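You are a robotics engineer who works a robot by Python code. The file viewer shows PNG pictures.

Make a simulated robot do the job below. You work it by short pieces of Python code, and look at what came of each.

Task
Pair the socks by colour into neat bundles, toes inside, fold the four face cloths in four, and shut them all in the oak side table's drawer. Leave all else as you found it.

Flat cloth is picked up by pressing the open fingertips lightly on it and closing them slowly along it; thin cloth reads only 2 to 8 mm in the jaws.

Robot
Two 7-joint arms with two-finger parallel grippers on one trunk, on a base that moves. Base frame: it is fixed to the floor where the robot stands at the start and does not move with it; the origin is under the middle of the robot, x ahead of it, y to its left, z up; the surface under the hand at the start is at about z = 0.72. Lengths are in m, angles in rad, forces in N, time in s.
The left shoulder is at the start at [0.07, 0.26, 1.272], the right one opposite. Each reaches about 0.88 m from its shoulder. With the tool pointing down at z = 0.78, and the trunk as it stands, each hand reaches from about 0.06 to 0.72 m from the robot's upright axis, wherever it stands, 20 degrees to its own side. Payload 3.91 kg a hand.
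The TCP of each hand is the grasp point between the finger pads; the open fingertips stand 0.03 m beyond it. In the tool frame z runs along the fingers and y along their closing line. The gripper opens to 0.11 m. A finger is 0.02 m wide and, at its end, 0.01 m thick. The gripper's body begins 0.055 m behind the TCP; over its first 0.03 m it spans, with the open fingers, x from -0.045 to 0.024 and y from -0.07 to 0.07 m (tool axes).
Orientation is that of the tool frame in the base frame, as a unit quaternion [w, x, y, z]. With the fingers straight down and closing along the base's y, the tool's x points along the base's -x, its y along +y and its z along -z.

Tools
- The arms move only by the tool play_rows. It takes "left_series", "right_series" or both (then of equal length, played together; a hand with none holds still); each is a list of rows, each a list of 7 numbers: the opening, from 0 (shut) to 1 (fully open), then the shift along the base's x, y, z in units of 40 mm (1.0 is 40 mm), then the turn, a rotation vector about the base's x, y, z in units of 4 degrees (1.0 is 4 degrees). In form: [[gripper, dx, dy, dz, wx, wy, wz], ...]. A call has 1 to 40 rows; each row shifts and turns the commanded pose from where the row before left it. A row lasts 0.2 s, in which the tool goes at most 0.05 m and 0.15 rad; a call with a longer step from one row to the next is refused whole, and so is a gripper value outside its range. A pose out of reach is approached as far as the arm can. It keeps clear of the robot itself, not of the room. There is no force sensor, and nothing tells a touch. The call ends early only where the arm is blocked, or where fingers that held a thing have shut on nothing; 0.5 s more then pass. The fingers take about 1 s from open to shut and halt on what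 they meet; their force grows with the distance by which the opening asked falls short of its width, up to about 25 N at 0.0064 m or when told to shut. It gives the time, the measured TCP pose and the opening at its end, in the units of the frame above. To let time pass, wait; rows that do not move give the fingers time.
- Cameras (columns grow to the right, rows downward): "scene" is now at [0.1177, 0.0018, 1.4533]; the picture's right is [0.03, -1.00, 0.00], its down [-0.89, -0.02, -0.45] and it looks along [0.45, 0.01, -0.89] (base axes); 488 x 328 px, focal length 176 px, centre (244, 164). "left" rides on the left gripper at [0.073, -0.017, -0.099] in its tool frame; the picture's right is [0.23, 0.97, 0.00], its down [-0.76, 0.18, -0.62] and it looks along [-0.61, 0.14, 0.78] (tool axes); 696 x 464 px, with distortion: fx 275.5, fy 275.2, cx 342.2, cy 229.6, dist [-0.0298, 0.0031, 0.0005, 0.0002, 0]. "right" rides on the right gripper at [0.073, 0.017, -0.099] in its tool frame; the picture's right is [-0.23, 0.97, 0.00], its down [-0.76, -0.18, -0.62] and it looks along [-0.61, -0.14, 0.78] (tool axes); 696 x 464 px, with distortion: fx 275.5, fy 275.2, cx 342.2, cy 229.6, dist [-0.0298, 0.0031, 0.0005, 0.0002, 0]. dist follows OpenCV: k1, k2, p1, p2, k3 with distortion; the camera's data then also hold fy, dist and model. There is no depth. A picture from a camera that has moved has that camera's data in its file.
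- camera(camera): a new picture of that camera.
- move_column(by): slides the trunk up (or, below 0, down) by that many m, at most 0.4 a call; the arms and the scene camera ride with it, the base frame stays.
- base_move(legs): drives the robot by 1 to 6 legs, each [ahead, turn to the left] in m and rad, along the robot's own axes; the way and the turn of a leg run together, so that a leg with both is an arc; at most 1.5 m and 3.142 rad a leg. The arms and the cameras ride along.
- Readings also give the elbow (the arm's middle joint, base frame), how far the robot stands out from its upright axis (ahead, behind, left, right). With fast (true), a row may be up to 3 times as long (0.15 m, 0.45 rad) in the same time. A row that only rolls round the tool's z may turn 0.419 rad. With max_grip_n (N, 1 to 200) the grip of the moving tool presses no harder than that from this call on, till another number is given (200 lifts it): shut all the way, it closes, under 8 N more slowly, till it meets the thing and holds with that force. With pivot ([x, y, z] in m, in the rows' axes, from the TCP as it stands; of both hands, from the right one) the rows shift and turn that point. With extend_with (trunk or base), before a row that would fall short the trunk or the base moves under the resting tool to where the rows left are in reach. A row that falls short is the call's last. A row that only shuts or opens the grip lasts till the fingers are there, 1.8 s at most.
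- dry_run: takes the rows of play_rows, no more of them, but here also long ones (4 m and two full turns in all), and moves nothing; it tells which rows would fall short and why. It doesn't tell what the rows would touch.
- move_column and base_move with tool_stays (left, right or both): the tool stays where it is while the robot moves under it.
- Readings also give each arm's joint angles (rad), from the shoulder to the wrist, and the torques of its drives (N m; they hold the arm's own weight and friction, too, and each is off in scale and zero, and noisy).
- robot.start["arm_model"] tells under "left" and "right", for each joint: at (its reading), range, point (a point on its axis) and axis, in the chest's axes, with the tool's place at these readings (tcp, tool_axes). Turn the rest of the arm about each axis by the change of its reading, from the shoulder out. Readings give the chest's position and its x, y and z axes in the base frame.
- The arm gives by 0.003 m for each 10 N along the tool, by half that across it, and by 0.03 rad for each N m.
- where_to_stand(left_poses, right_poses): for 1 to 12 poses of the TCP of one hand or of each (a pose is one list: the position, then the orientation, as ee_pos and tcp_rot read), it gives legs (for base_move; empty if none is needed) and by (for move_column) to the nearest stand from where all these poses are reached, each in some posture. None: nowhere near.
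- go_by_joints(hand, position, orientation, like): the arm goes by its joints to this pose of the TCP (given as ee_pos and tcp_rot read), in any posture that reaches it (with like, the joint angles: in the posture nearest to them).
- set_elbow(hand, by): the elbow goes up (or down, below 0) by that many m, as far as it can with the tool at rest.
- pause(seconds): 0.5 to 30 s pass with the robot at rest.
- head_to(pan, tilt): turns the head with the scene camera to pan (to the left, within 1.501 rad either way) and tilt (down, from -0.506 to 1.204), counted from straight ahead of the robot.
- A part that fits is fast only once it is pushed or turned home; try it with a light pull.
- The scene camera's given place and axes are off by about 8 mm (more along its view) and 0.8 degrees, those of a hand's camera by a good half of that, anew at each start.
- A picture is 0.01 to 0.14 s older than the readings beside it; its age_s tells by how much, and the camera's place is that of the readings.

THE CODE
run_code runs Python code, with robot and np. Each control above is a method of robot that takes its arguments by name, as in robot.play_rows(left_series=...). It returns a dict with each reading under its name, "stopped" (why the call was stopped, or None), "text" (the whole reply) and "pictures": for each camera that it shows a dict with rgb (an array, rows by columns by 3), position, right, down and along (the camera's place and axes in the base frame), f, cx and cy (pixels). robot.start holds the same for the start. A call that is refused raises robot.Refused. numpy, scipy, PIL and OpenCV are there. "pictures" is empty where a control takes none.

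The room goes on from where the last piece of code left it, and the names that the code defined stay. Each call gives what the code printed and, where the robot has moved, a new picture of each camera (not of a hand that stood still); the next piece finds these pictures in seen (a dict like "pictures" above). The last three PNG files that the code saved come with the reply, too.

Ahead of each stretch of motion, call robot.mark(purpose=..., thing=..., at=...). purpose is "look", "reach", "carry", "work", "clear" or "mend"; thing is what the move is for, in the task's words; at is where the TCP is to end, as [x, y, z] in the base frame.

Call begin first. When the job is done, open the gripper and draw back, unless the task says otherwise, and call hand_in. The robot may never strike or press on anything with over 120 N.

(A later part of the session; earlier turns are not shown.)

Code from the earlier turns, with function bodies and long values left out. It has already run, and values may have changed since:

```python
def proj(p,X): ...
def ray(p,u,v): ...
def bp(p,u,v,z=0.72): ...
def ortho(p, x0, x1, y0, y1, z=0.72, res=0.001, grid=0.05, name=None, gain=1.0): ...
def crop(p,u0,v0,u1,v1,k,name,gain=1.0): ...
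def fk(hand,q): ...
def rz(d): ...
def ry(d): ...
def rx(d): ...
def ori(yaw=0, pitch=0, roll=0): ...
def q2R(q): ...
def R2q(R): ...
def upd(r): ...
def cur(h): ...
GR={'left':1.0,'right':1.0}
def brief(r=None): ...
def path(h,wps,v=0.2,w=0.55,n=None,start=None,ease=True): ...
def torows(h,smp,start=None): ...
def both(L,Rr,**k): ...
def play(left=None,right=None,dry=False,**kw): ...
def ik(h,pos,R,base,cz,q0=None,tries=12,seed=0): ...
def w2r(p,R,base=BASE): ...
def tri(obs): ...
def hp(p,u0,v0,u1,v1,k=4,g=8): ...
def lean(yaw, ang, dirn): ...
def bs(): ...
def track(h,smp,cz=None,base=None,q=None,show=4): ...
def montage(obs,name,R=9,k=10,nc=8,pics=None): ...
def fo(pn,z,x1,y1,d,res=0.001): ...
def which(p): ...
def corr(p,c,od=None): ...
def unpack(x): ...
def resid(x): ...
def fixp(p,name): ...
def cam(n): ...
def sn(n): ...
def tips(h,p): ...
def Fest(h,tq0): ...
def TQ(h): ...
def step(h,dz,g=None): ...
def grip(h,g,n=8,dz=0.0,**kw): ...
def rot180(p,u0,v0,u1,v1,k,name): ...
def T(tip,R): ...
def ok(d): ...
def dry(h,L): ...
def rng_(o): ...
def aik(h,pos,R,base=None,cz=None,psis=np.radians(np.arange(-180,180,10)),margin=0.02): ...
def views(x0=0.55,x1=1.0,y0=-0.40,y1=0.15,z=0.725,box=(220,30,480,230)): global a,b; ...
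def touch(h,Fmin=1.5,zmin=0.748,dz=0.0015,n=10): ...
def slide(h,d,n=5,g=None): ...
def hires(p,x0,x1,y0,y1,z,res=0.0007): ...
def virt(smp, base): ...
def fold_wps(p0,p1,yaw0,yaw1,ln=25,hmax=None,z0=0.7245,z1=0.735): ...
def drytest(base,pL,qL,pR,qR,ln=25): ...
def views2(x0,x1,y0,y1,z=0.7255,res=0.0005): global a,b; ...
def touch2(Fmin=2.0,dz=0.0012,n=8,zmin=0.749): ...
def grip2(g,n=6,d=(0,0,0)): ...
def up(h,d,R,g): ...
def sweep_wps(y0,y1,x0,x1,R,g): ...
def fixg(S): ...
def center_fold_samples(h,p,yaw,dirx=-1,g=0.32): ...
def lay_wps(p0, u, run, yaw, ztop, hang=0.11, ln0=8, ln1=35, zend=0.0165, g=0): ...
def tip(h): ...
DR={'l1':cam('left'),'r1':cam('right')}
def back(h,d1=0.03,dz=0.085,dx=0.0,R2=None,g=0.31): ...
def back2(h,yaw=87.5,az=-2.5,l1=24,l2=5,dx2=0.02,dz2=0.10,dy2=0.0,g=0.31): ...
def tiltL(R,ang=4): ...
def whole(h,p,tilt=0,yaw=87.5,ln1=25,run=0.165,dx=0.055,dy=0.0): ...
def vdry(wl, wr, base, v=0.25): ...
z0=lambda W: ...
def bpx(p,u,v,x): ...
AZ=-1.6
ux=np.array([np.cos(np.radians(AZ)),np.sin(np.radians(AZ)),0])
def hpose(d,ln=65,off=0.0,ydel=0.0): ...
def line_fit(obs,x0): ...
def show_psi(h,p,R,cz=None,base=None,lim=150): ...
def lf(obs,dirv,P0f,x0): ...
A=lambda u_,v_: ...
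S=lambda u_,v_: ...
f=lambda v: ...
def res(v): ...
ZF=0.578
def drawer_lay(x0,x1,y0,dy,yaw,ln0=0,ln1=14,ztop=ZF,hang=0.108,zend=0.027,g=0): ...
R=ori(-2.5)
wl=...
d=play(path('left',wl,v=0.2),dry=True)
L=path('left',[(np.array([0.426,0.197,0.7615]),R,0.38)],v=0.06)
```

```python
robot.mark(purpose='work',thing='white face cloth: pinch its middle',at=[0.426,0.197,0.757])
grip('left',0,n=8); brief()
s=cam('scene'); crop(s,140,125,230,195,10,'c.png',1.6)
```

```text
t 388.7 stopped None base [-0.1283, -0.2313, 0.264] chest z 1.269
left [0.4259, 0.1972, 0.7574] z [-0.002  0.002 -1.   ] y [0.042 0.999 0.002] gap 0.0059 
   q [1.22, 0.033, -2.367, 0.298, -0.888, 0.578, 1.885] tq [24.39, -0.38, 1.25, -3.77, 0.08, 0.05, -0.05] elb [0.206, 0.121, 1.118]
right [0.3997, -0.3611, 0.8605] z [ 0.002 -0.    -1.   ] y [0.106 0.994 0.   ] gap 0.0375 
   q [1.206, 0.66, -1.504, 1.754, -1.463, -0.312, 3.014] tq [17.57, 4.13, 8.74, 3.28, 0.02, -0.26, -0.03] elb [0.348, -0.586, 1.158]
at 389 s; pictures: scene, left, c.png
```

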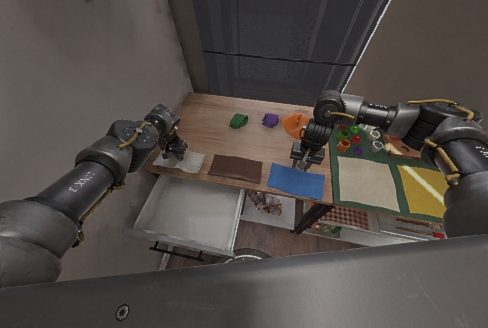

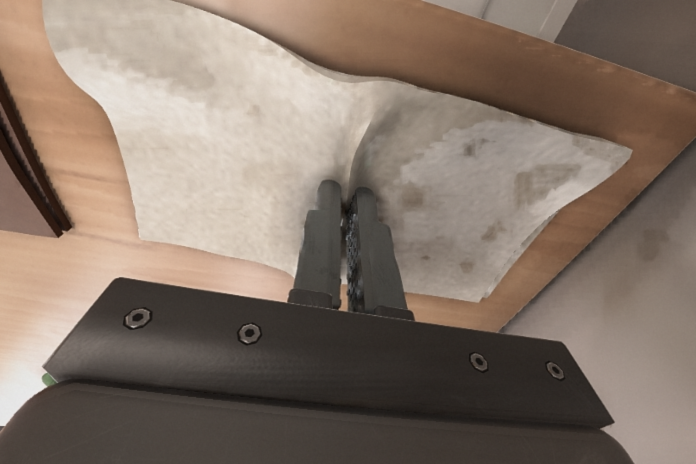

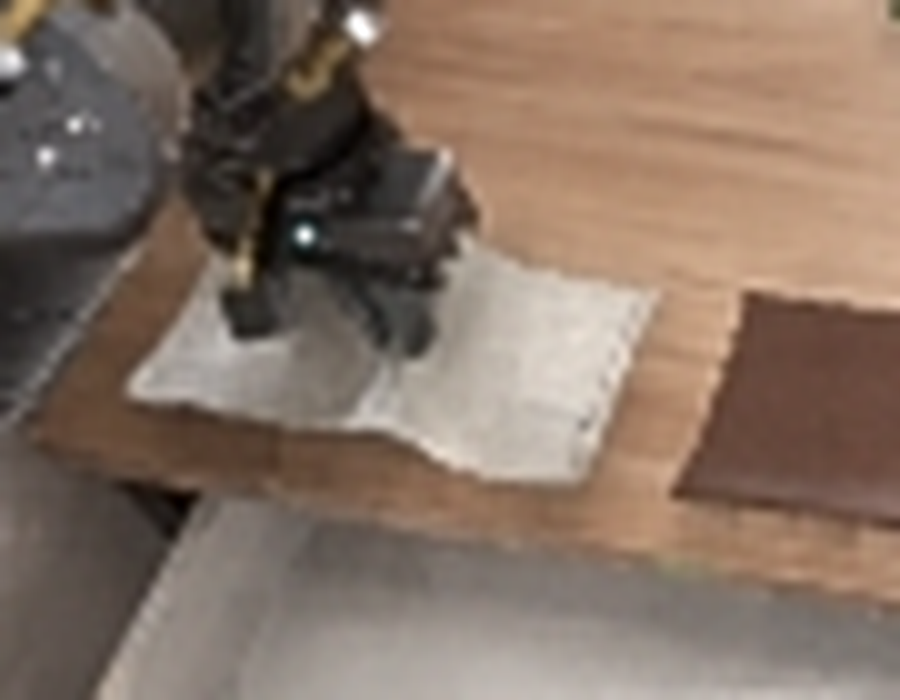

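```python
a=cam('left'); ortho(a,0.32,0.52,0.04,0.36,z=0.727,res=0.0003,name='a.png',gain=0.95); crop(a,440,100,680,330,4,'b.png'); crop(a,20,0,260,260,4,'c.png')
```

```text
at 389 s; pictures: a.png, b.png, c.png
```

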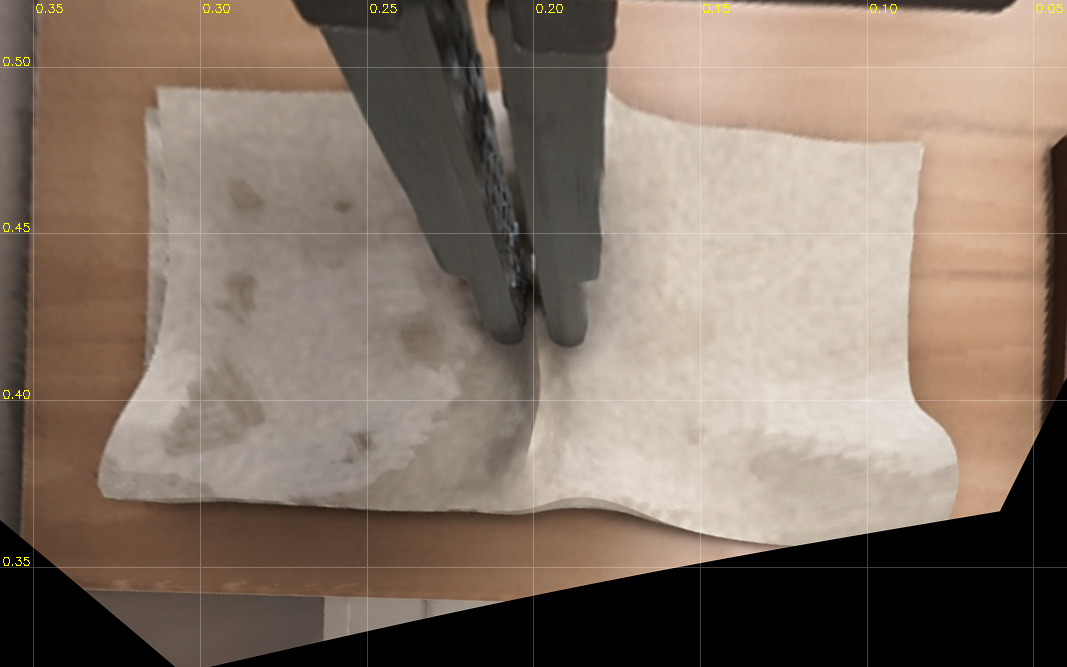

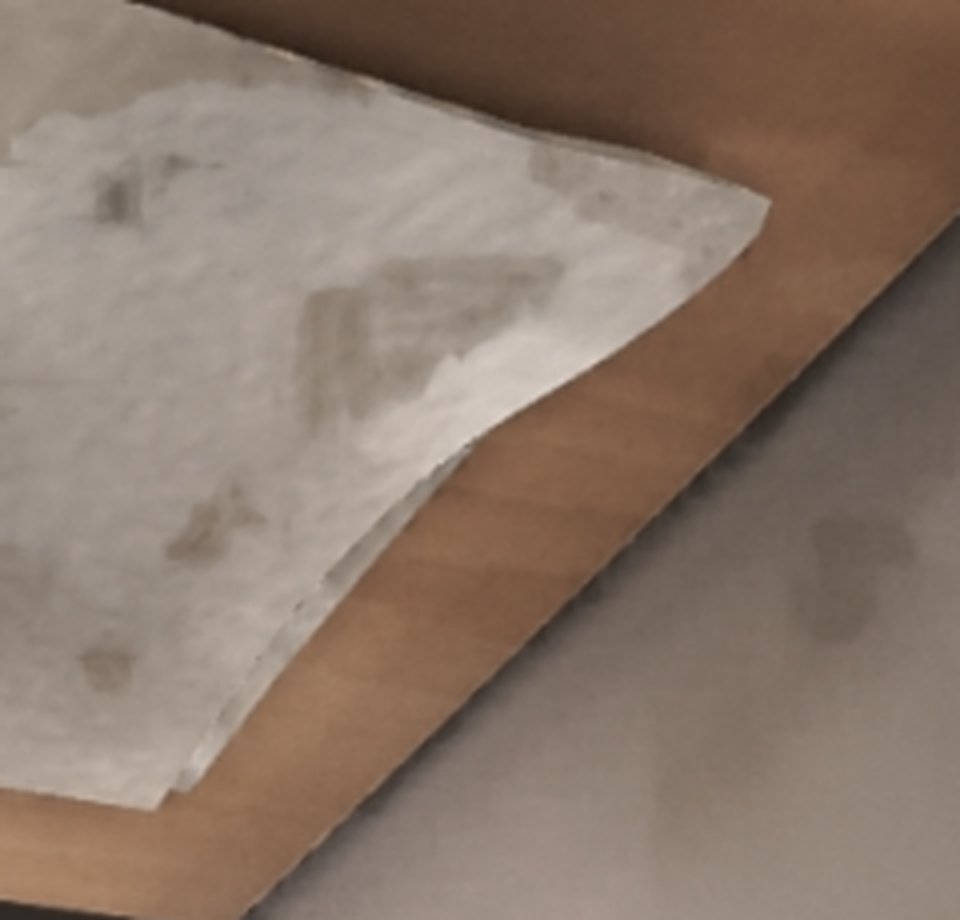

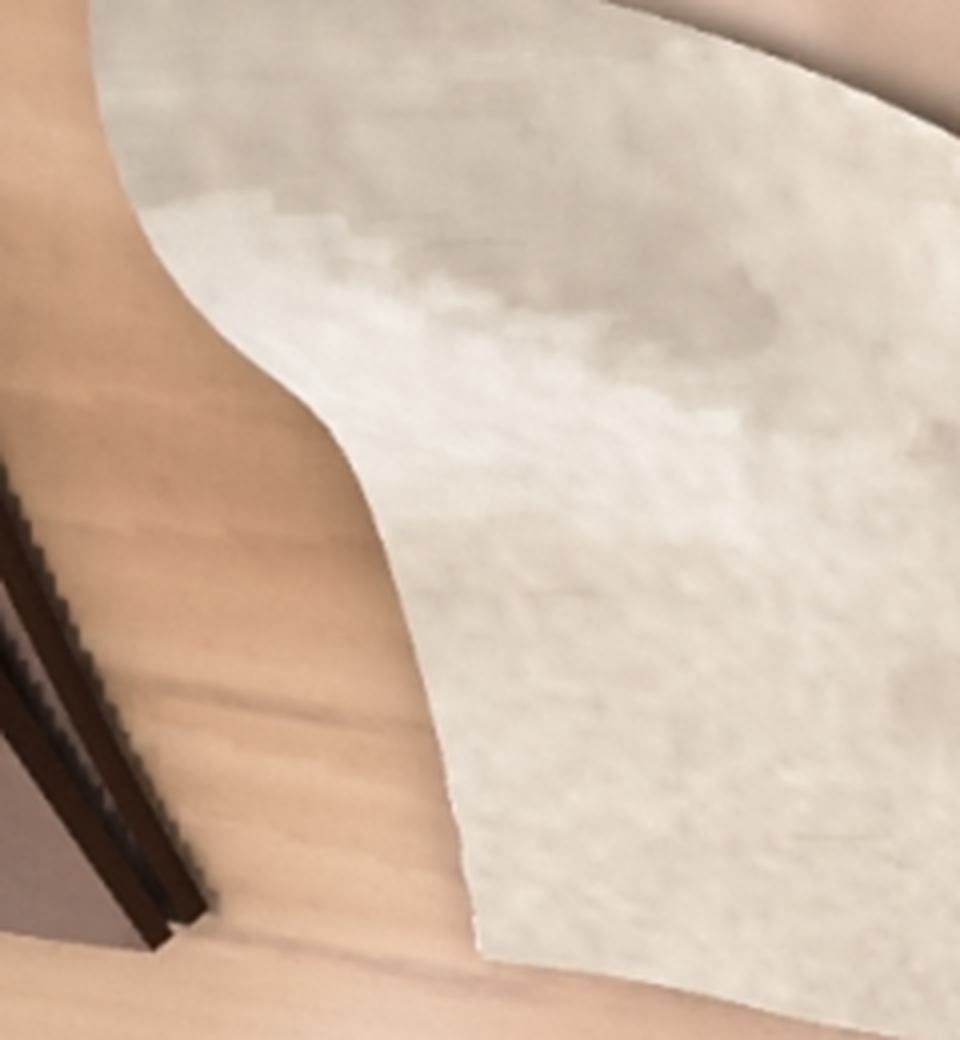

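```python
robot.mark(purpose='work',thing='white face cloth: second fold',at=[0.426,0.197,0.80])
L=path('left',[(np.array([0.426,0.197,0.80]),R,0)],v=0.08); play(L); brief()
a=cam('left'); ortho(a,0.32,0.52,0.04,0.36,z=0.727,res=0.0003,name='a.png',gain=0.95)
s=cam('scene'); crop(s,140,125,230,195,10,'c.png',1.6)
```

```text
left err mm [ 0.3  0.4 -0.7] deg 0.27
t 390.0 stopped None base [-0.1283, -0.2313, 0.264] chest z 1.269
left [0.4263, 0.1974, 0.7993] z [ 0.002 -0.004 -1.   ] y [ 0.042  0.999 -0.004] gap 0.0059 
   q [1.316, 0.166, -2.026, 0.536, -1.08, 0.278, 1.759] tq [26.16, 0.03, 3.12, -2.57, 0.05, 0.1, -0.09] elb [0.208, 0.167, 1.16]
right [0.3999, -0.3611, 0.8604] z [ 0.  0. -1.] y [0.106 0.994 0.   ] gap 0.0375 
   q [1.206, 0.66, -1.504, 1.754, -1.463, -0.312, 3.014] tq [17.64, 4.19, 8.58, 3.2, 0.03, -0.28, -0.01] elb [0.348, -0.586, 1.158]
at 390 s; pictures: scene, left, a.png, c.png
```

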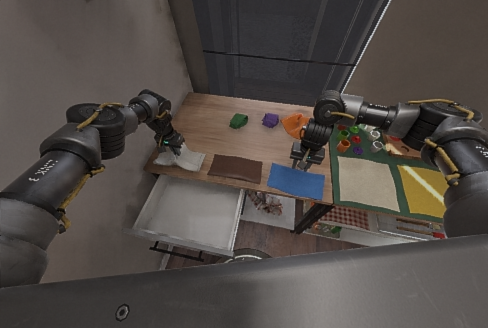

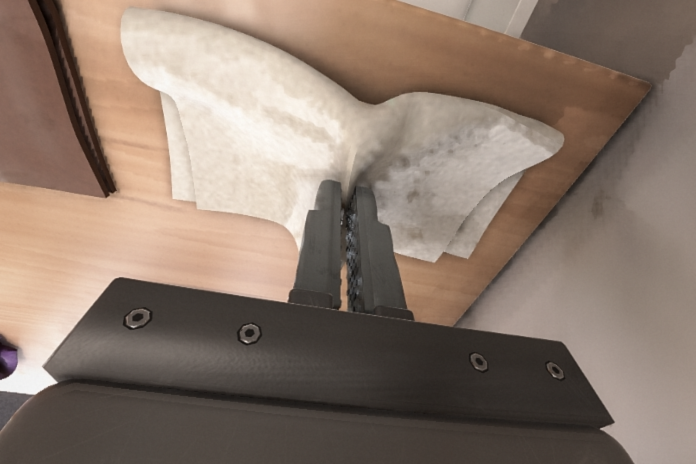

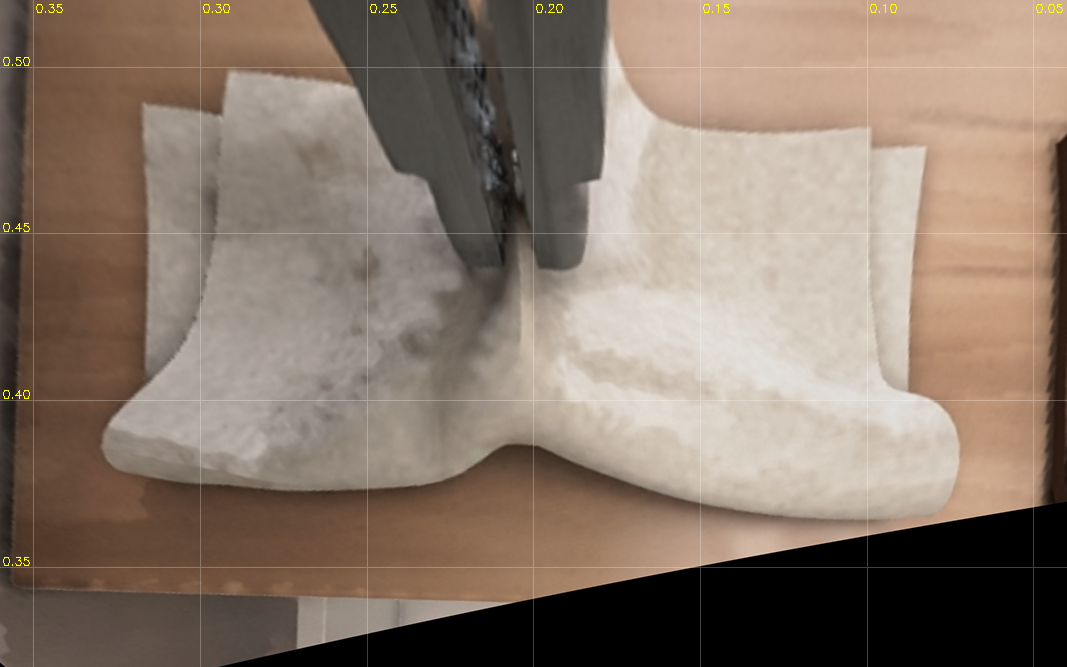

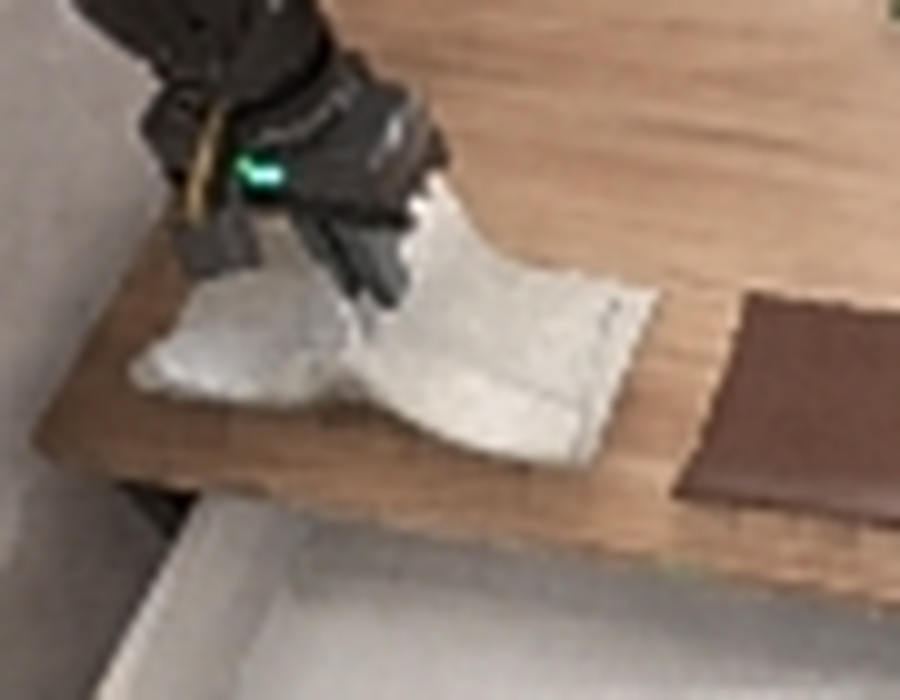

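```python
robot.mark(purpose='mend',thing='white face cloth: lay the top layer back',at=[0.426,0.197,0.759])
L=path('left',[(np.array([0.4255,0.197,0.7595]),R,0)],v=0.07); play(L)
a0=cam('left'); ortho(a0,0.32,0.52,0.04,0.36,z=0.727,res=0.0004,name='b.png',gain=0.95)
GR['left']=0.1; grip('left',0.66,n=7); brief()
a=cam('left'); ortho(a,0.32,0.52,0.04,0.36,z=0.727,res=0.0004,name='a.png',gain=0.95)
```

```text
left err mm [-0.5 -0.4  0. ] deg 0.26
t 393.3 stopped None base [-0.1283, -0.2313, 0.264] chest z 1.269
left [0.4253, 0.1965, 0.7597] z [-0.002  0.002 -1.   ] y [0.04  0.999 0.002] gap 0.0726 
   q [1.218, 0.033, -2.321, 0.284, -0.927, 0.553, 1.841] tq [25.54, 0.04, 1.5, -4.14, -0.16, -0.06, -0.09] elb [0.206, 0.119, 1.118]
right [0.3998, -0.3611, 0.8604] z [ 0.  0. -1.] y [0.106 0.994 0.   ] gap 0.0375 
   q [1.206, 0.66, -1.504, 1.754, -1.463, -0.312, 3.014] tq [17.62, 4.16, 8.59, 3.06, 0.05, -0.26, -0.06] elb [0.348, -0.586, 1.158]
at 393 s; pictures: scene, left, b.png, a.png
```

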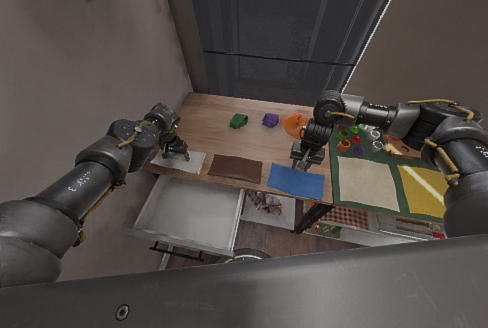

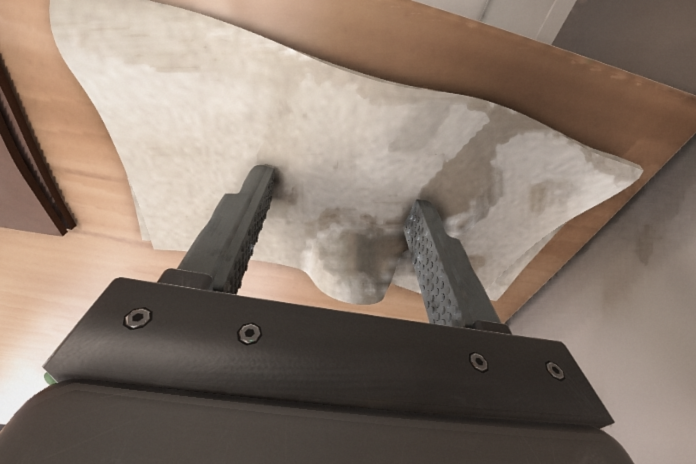

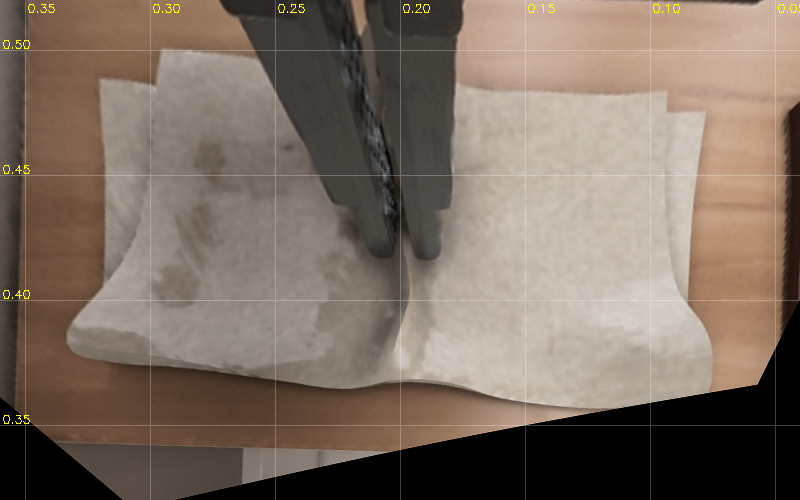

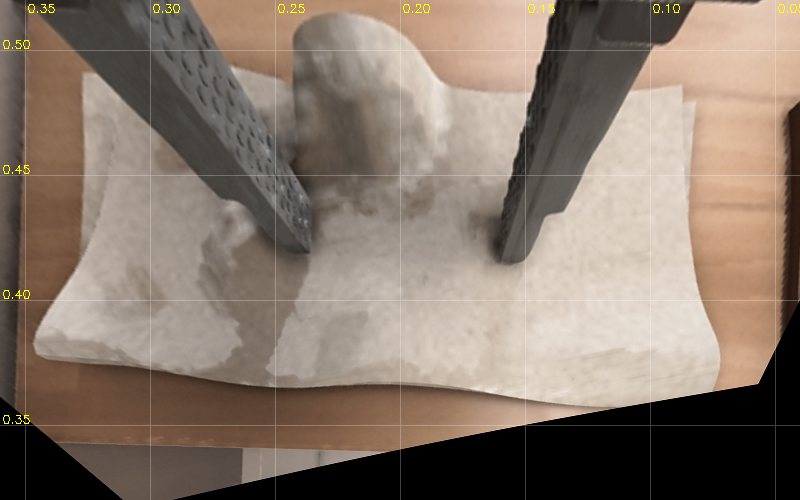

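```python
robot.mark(purpose='mend',thing='white face cloth: pinch both layers',at=[0.414,0.206,0.756])
R=ori(-2)
L=path('left',[(np.array([0.423,0.198,0.776]),R,0.64),(np.array([0.415,0.205,0.775]),R,0.64),(np.array([0.414,0.206,0.7585]),R,0.64)],v=0.06); play(L)
tq0=TQ('left'); step('left',-0.002); print(Fest('left',tq0)); step('left',-0.001); print(Fest('left',tq0)); brief()
a=cam('left'); ortho(a,0.32,0.52,0.04,0.36,z=0.727,res=0.0004,name='a.png',gain=0.95)
```

```text
left err mm [-0.6 -0.2  0.1] deg 0.53
1.2091344393764094
2.214776187077903
t 395.8 stopped None base [-0.1283, -0.2313, 0.264] chest z 1.2702
left [0.4137, 0.2058, 0.7572] z [ 0.006  0.002 -1.   ] y [0.04  0.999 0.002] gap 0.0697 
   q [1.215, 0.106, -2.086, 0.351, -1.011, 0.349, 1.703] tq [24.31, 0.26, 1.97, -2.85, 0.29, 0.04, -0.02] elb [0.202, 0.143, 1.124]
right [0.3995, -0.3612, 0.8606] z [ 0.002 -0.    -1.   ] y [0.106 0.994 0.   ] gap 0.0375 
   q [1.204, 0.66, -1.504, 1.752, -1.461, -0.314, 3.011] tq [17.42, 4.35, 8.65, 3.24, 0.03, -0.27, -0.07] elb [0.347, -0.586, 1.158]
at 396 s; pictures: scene, left, a.png
```

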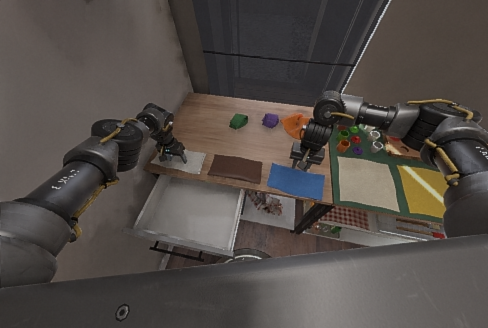

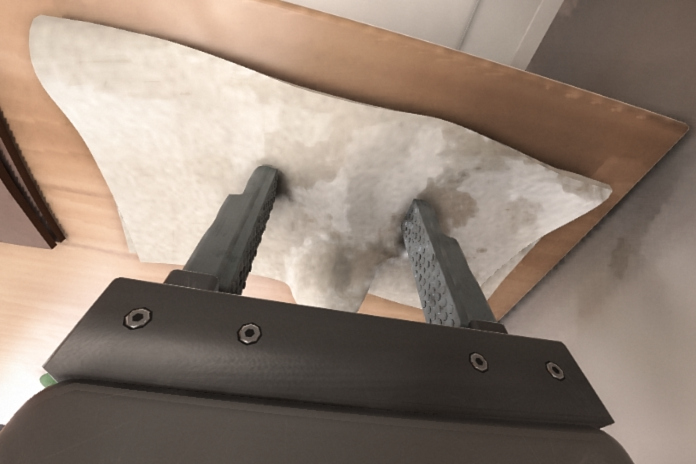

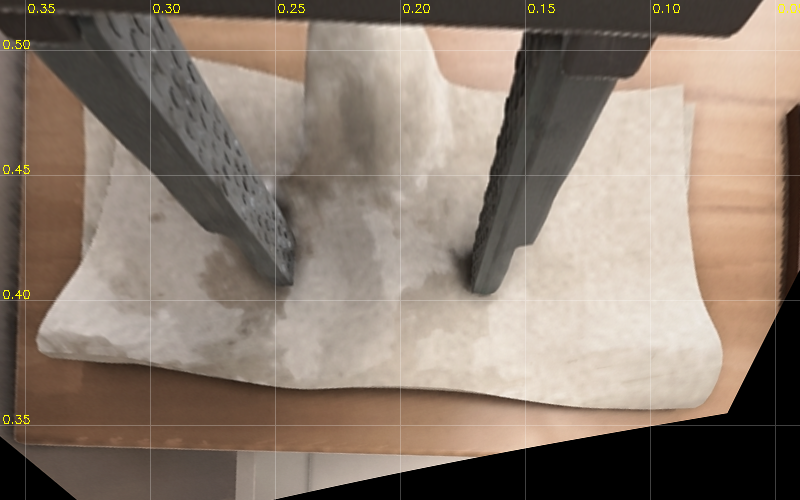

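```python
step('left',-0.0008); print(Fest('left',tq0))
robot.mark(purpose='work',thing='white face cloth: pinch its middle',at=[0.414,0.206,0.757])
def closeslow(h,g_from=None,n=10,d=(0,0,0)):
    gs=list(np.linspace(GR[h],0.17,n+1)[1:])+[0.0]
    rows=[[float(x)]+[v/0.04/n if i<n else 0 for v in d]+[0,0,0] for i,x in enumerate(gs)]
    rows=[[r[0],r[1],r[2],r[3]+(1e-4 if i%2 else -1e-4)]+r[4:] for i,r in enumerate(rows)]
    upd(robot.play_rows(**{h+'_series':rows})); GR[h]=0
closeslow('left',n=11); brief()
a=cam('left'); ortho(a,0.32,0.52,0.04,0.36,z=0.727,res=0.0004,name='a.png',gain=0.95)
s=cam('scene'); crop(s,140,125,230,195,10,'c.png',1.6)
```

```text
3.7237643694874825
t 402.0 stopped None base [-0.1283, -0.2313, 0.264] chest z 1.269
left [0.4142, 0.206, 0.757] z [ 0.004  0.004 -1.   ] y [0.036 0.999 0.004] gap 0.0086 
   q [1.216, 0.105, -2.098, 0.351, -1.009, 0.36, 1.714] tq [23.72, 0.03, 2.12, -2.54, 0.19, 0.05, -0.06] elb [0.202, 0.143, 1.123]
right [0.3997, -0.3616, 0.8604] z [ 0.002  0.002 -1.   ] y [0.106 0.994 0.002] gap 0.0375 
   q [1.206, 0.66, -1.504, 1.754, -1.463, -0.312, 3.014] tq [17.49, 4.22, 8.64, 3.11, 0.11, -0.24, -0.05] elb [0.348, -0.586, 1.158]
at 402 s; pictures: scene, left, a.png, c.png
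```

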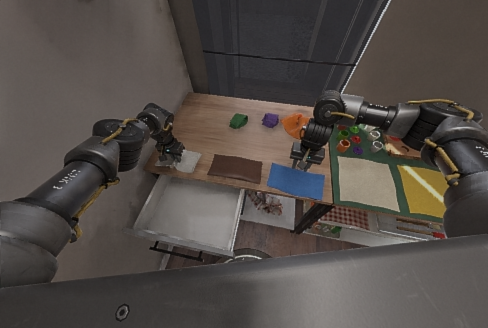

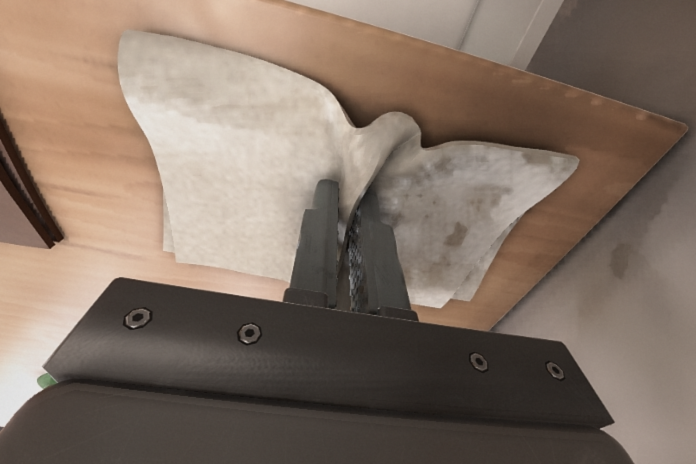

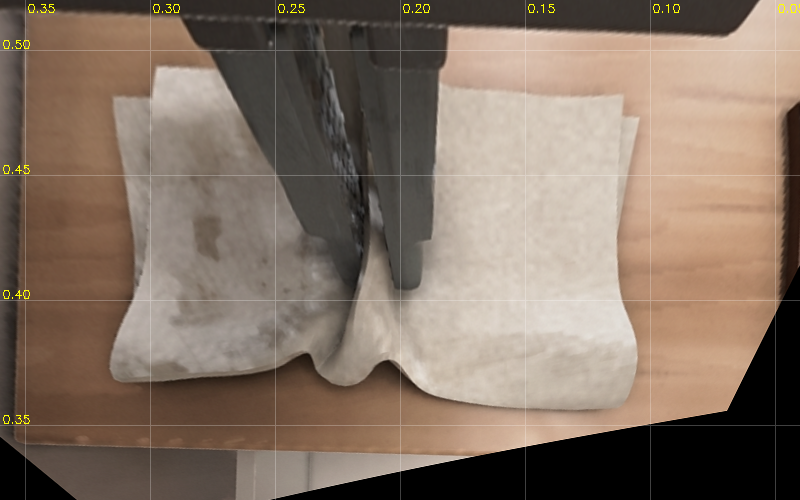

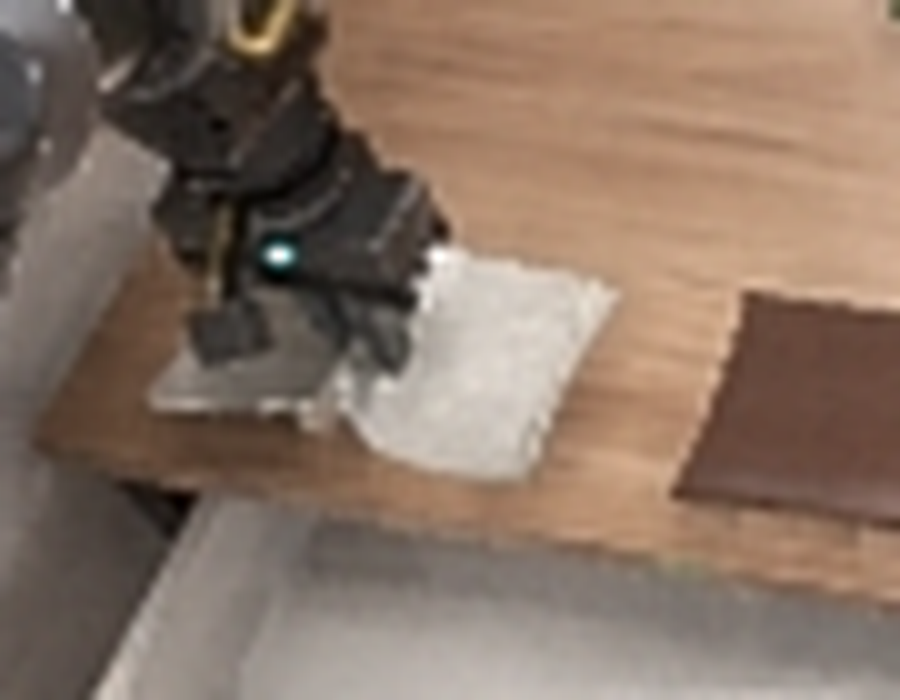

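```python
robot.mark(purpose='work',thing='white face cloth: second fold',at=[0.414,0.20,0.885])
L=path('left',[(np.array([0.414,0.206,0.812]),R,0)],v=0.08); play(L); brief()
a=cam('left'); ortho(a,0.32,0.52,0.04,0.36,z=0.727,res=0.0004,name='a.png',gain=0.95)
s=cam('scene'); crop(s,140,125,230,195,10,'c.png',1.6)
```

```text
left err mm [-0.5  0.5 -2.2] deg 0.39
t 403.4 stopped None base [-0.1283, -0.2313, 0.264] chest z 1.269
left [0.4135, 0.2065, 0.8098] z [-0.    -0.006 -1.   ] y [ 0.038  0.999 -0.006] gap 0.0084 
   q [1.323, 0.264, -1.885, 0.675, -1.143, 0.14, 1.744] tq [26.88, 1.29, 4.55, -1.52, -0.09, 0.01, 0.01] elb [0.196, 0.199, 1.168]
right [0.3999, -0.3609, 0.8605] z [ 0.  0. -1.] y [0.106 0.994 0.   ] gap 0.0375 
   q [1.206, 0.66, -1.504, 1.754, -1.463, -0.312, 3.014] tq [17.46, 3.97, 8.31, 3.11, 0.03, -0.27, -0.05] elb [0.348, -0.586, 1.158]
at 404 s; pictures: scene, left, a.png, c.png
```

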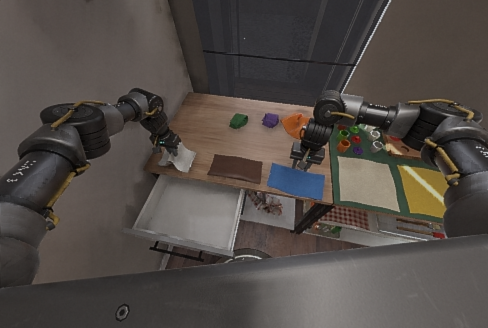

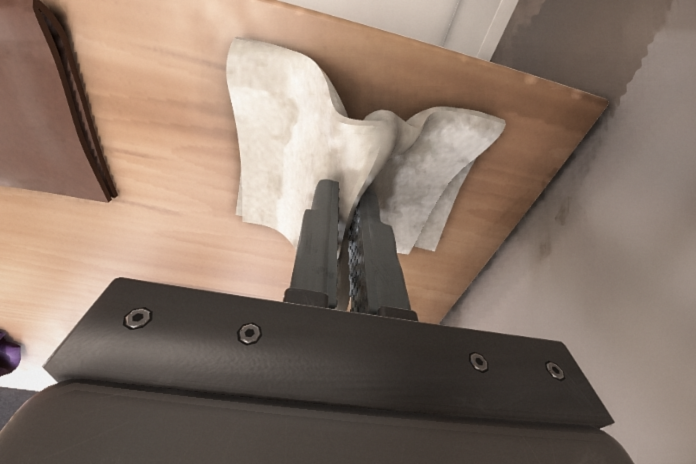

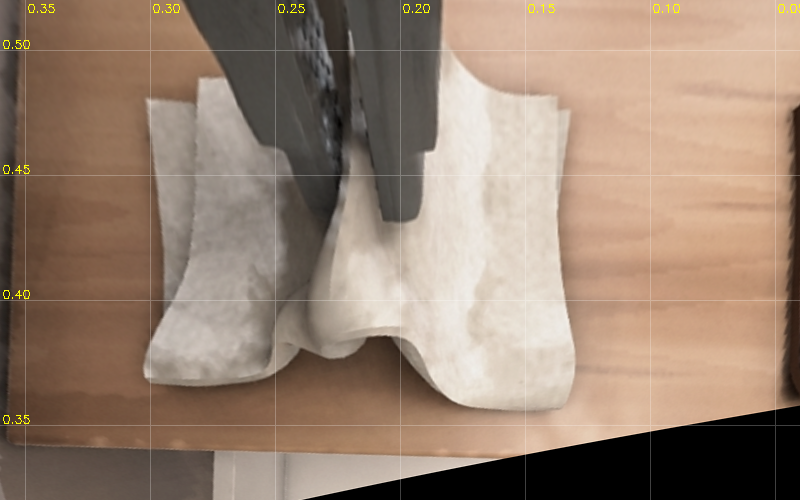

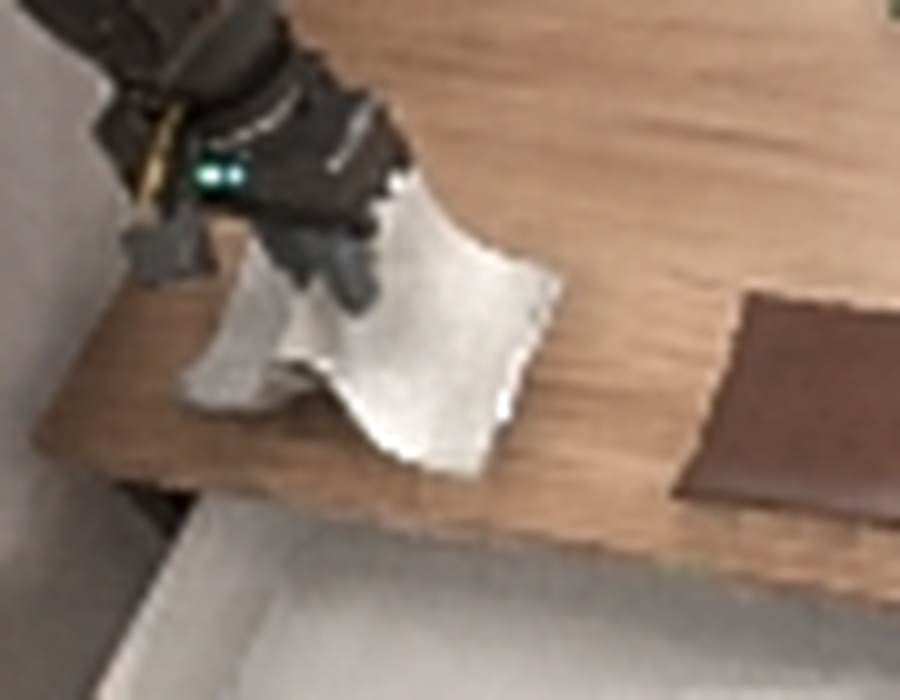

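```python
robot.mark(purpose='carry',thing='white face cloth',at=[0.26,0.085,0.80])
R2=ori(AZ)
L=path('left',[(np.array([0.412,0.197,0.865]),R,0),(np.array([0.37,0.15,0.885]),R,0),(np.array([0.27,0.095,0.865]),R2,0),(np.array([0.255,0.085,0.80]),R2,0)],v=0.14)
d=play(L,dry=True)
if ok(d):
    play(L); brief()
    a=cam('left'); crop(a,220,20,480,300,3,'a.png')
    s=cam('scene'); crop(s,150,140,260,250,8,'c.png',1.6)
```

```text
dry: [14] every row is in reach
left err mm [-0.3 -1.   0.3] deg 0.17
t 407.4 stopped None base [-0.1283, -0.2313, 0.264] chest z 1.2696
left [0.2547, 0.084, 0.8003] z [-0.002  0.    -1.   ] y [ 0.03  1.   -0.  ] gap 0.0084 
   q [1.281, 0.485, -1.878, 1.716, -1.166, -0.314, 2.48] tq [21.11, 0.58, 7.24, 1.44, -0.08, 0.07, 0.0] elb [0.147, 0.27, 1.161]
right [0.3998, -0.3609, 0.8604] z [ 0.  0. -1.] y [0.106 0.994 0.   ] gap 0.0375 
   q [1.204, 0.66, -1.504, 1.754, -1.463, -0.312, 3.012] tq [17.49, 4.2, 8.51, 3.25, 0.03, -0.31, -0.04] elb [0.347, -0.586, 1.158]
at 408 s; pictures: scene, left, a.png, c.png
```

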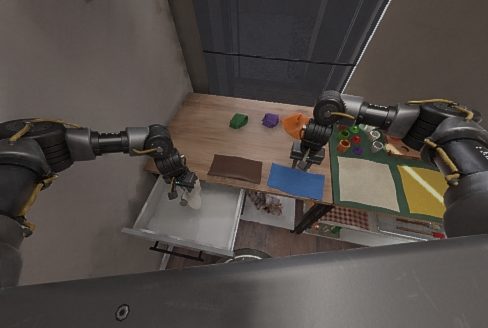

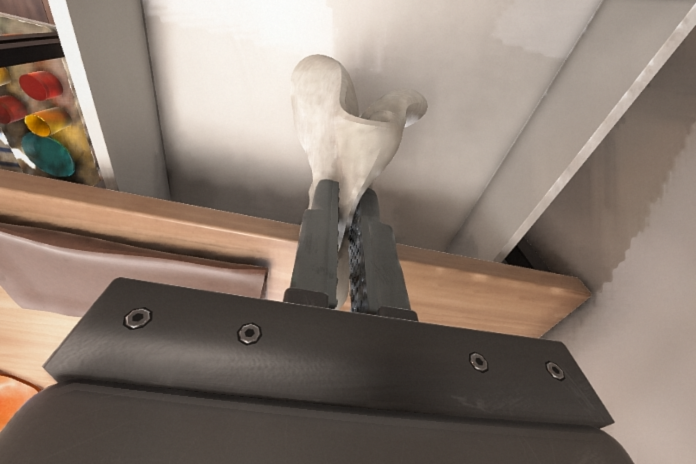

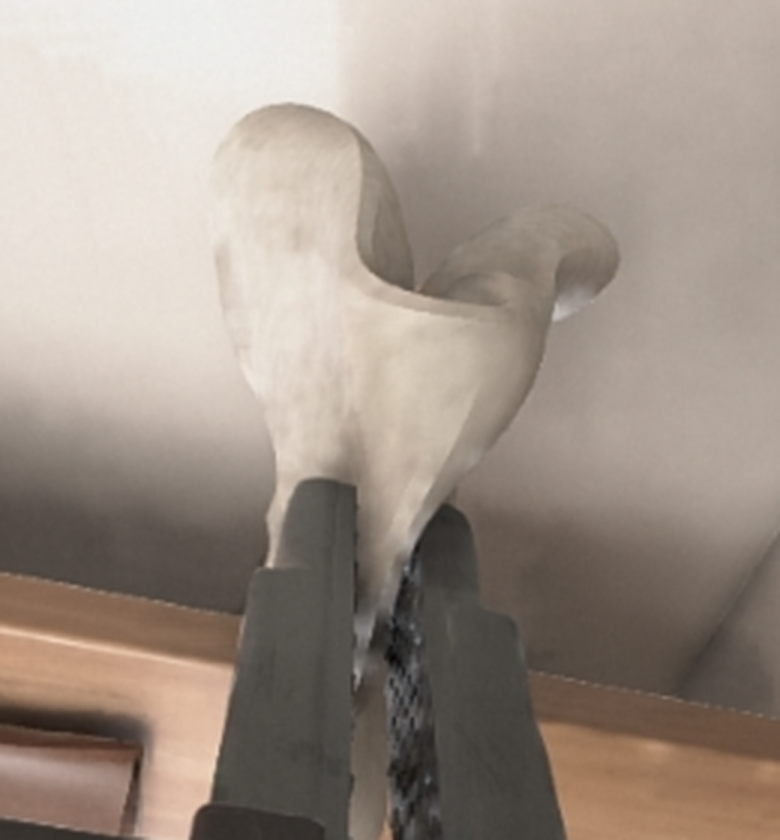

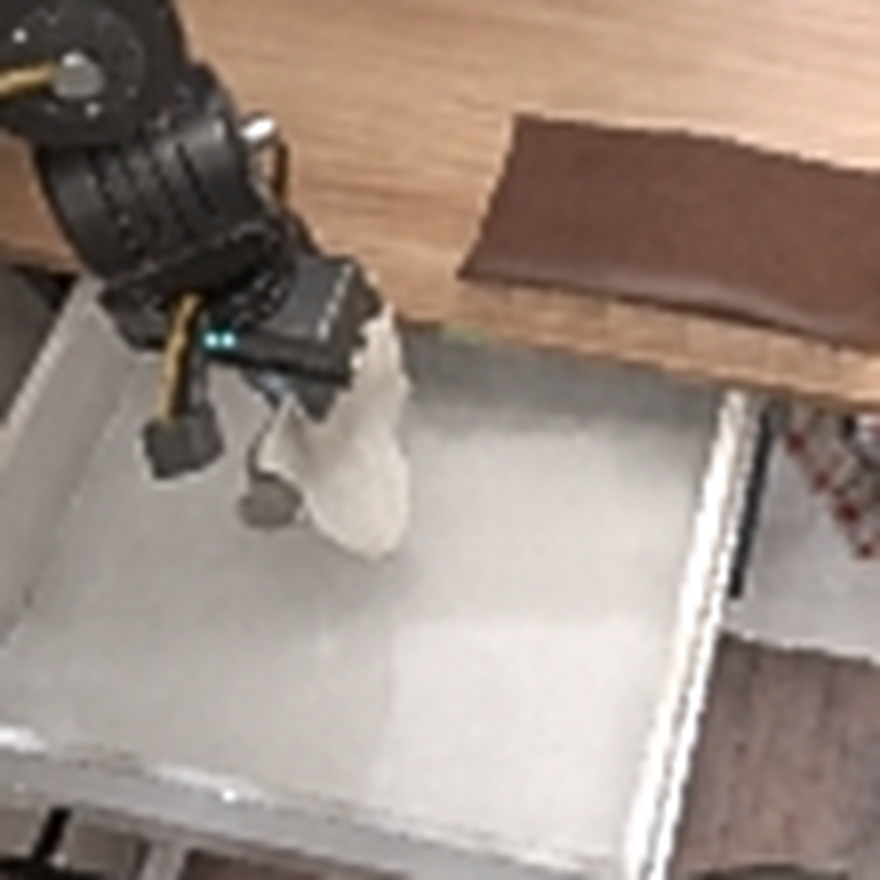

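```python
def lay_y(pts,yaw,sgn,g=0):
    az=(90 if sgn<0 else -90)+AZ; out=[]
    for x,y,z,ln in pts:
        R=lean(yaw,ln,az); out.append((T([x,y,z],R),R,g))
    return out
robot.mark(purpose='carry',thing='white face cloth: lay it folded in the drawer',at=[0.266,-0.082,0.635])
w=lay_y([(0.246,0.088,0.712,0),(0.246,0.068,0.677,3),(0.25,0.018,0.655,9),(0.262,-0.034,0.63,15),(0.266,-0.072,0.607,20)],AZ,-1)
L=path('left',w,v=0.11)
d=play(L,dry=True)
if ok(d):
    play(L); brief()
    a=cam('left'); crop(a,200,0,640,300,2,'a.png')
    s=cam('scene'); crop(s,150,150,260,260,8,'c.png',1.6)
```

```text
dry: [15] every row is in reach
left err mm [-0.5  0.7 -0.6] deg 0.32
t 411.9 stopped None base [-0.1283, -0.2313, 0.264] chest z 1.2697
left [0.2652, -0.0816, 0.6346] z [ 0.012  0.345 -0.939] y [0.022 0.938 0.345] gap 0.0081 
   q [0.883, -0.288, -2.058, 0.665, -1.168, -0.468, 2.41] tq [17.55, -6.82, 3.4, 0.75, -0.57, -0.35, -0.02] elb [0.159, -0.022, 1.033]
right [0.3999, -0.3612, 0.8603] z [ 0.  0. -1.] y [0.106 0.994 0.   ] gap 0.0375 
   q [1.204, 0.66, -1.504, 1.752, -1.461, -0.312, 3.012] tq [17.53, 4.23, 8.76, 3.04, -0.01, -0.27, -0.03] elb [0.347, -0.586, 1.158]
at 412 s; pictures: scene, left, a.png, c.png
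```

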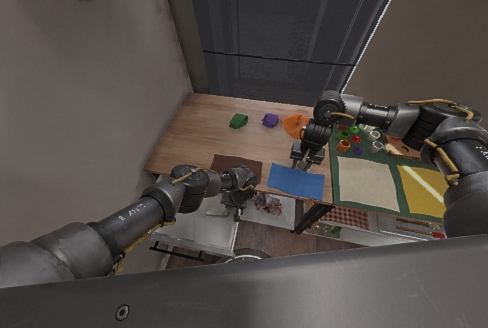

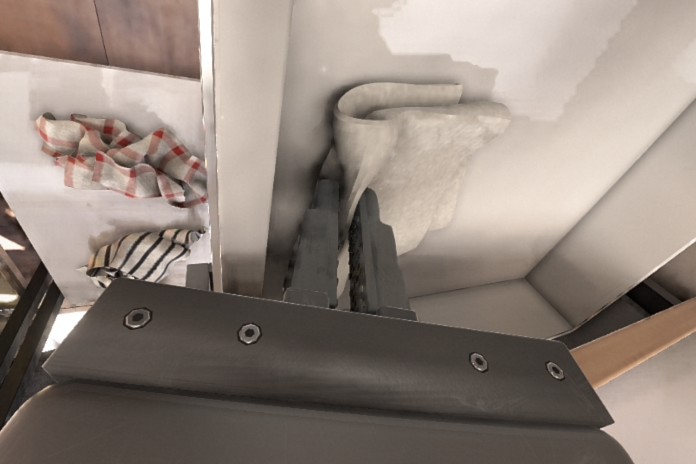

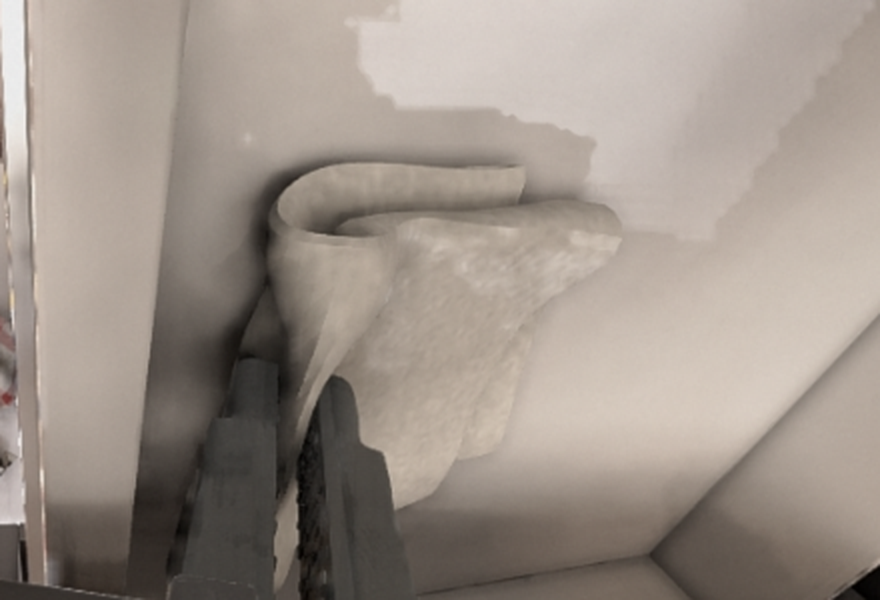

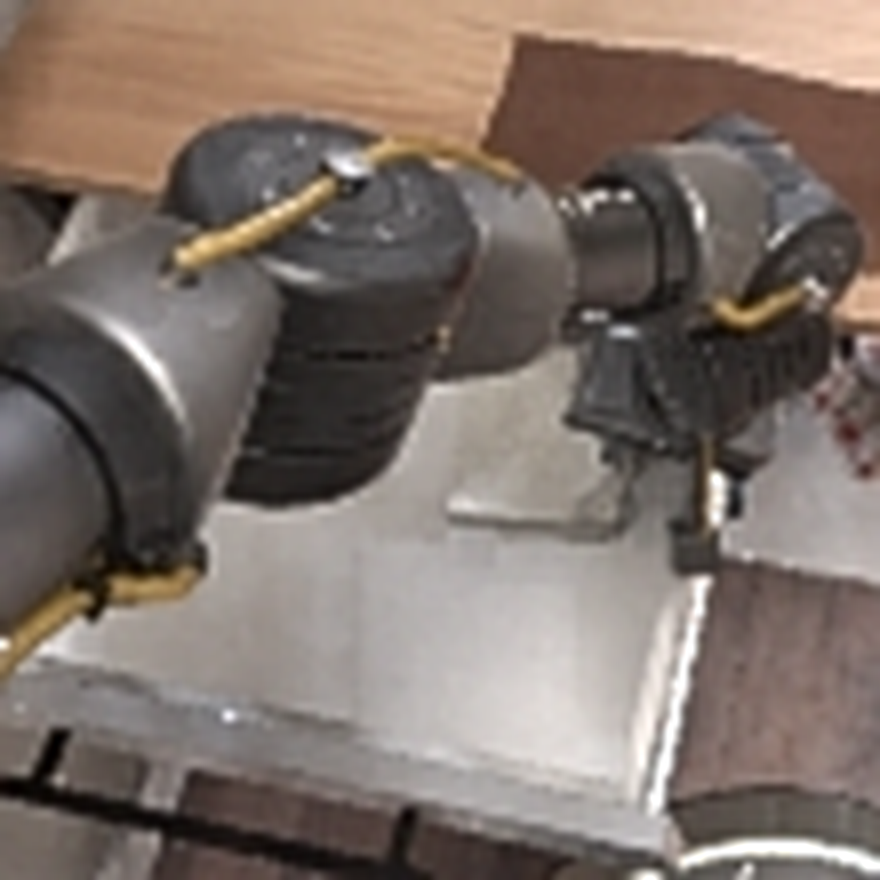

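```python
DR['l8']=a
print([bp(a,u_,v_,0.665).round(4) for u_,v_ in ((212,20),(217,150),(220,270))],[bp(a,u_,v_,0.578).round(4) for u_,v_ in ((293,10),(265,290),(527,277),(690,105),(410,297))], a['position'])
a7=DR['l7']
print('floor R',lf([(a7,143/2,0),(a7,215/2,100),(a,293,10),(a,265,290)],ux,f,[-0.1,0.58]))
print('top R',lf([(a7,0,31),(a7,31,87.5),(a,212,20),(a,220,270)],ux,f,[-0.1,0.66]))
print('floor L',lf([(a7,975/2,2.5),(a7,415,162.5),(a,527,277),(a,690,105)],ux,f,[0.3,0.58]))
```

```text
[array([ 0.1931, -0.1294,  0.665 ]), array([ 0.213 , -0.1297,  0.665 ]), array([ 0.2461, -0.131 ,  0.665 ])] [array([ 0.1924, -0.0997,  0.578 ]), array([ 0.3729, -0.1029,  0.578 ]), array([0.4301, 0.2746, 0.578 ]), array([0.181, 0.279, 0.578]), array([0.4232, 0.0602, 0.578 ])] [ 0.18812138 -0.12899811  0.71670365]
floor R (array([-0.1033,  0.5912]), array([ 0.0007, -0.0007, -0.0008,  0.0008]))
top R (array([-0.1311,  0.6496]), array([ 0.0001, -0.0001,  0.0001, -0.0001]))
floor L (array([0.299, 0.571]), array([-0.0011,  0.0011,  0.0004, -0.0004]))
at 412 s; pictures: none, as the robot has not moved
```

```python
robot.mark(purpose='clear',thing='white face cloth',at=[0.255,-0.05,0.74])
w=lay_y([(0.266,-0.070,0.609,9)],AZ,-1,g=0.14)+lay_y([(0.266,-0.070,0.615,6)],AZ,-1,g=0.27)
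L=path('left',w,n=5)
L=[(p,Q,g if g>0.125 else 0) for p,Q,g in L]
play(L)
a=cam('left'); crop(a,200,0,640,300,2,'b.png')
w=lay_y([(0.265,-0.070,0.66,4),(0.25,-0.04,0.725,0)],AZ,-1,g=0.3)
L=path('left',w,v=0.12); play(L); brief()
a=cam('left'); ortho(a,0.17,0.40,-0.15,0.12,z=0.59,res=0.0003,name='a.png')
```

```text
left err mm [0.8 0.3 1. ] deg 0.24
left err mm [-0.3 -0.3 -0.8] deg 0.43
t 415.4 stopped None base [-0.1283, -0.2313, 0.264] chest z 1.2697
left [0.2497, -0.0403, 0.7542] z [ 0.002 -0.004 -1.   ] y [ 0.034  0.999 -0.004] gap 0.0332 
   q [1.101, 0.208, -1.784, 1.564, -1.244, -0.457, 2.599] tq [19.42, -1.31, 7.03, 2.59, 0.06, 0.01, -0.09] elb [0.176, 0.172, 1.093]
right [0.3999, -0.3611, 0.8604] z [ 0.  0. -1.] y [0.106 0.994 0.   ] gap 0.0375 
   q [1.204, 0.66, -1.504, 1.752, -1.461, -0.312, 3.012] tq [17.56, 3.9, 8.3, 3.17, 0.07, -0.27, -0.07] elb [0.347, -0.586, 1.158]
at 415 s; pictures: scene, left, b.png, a.png
```

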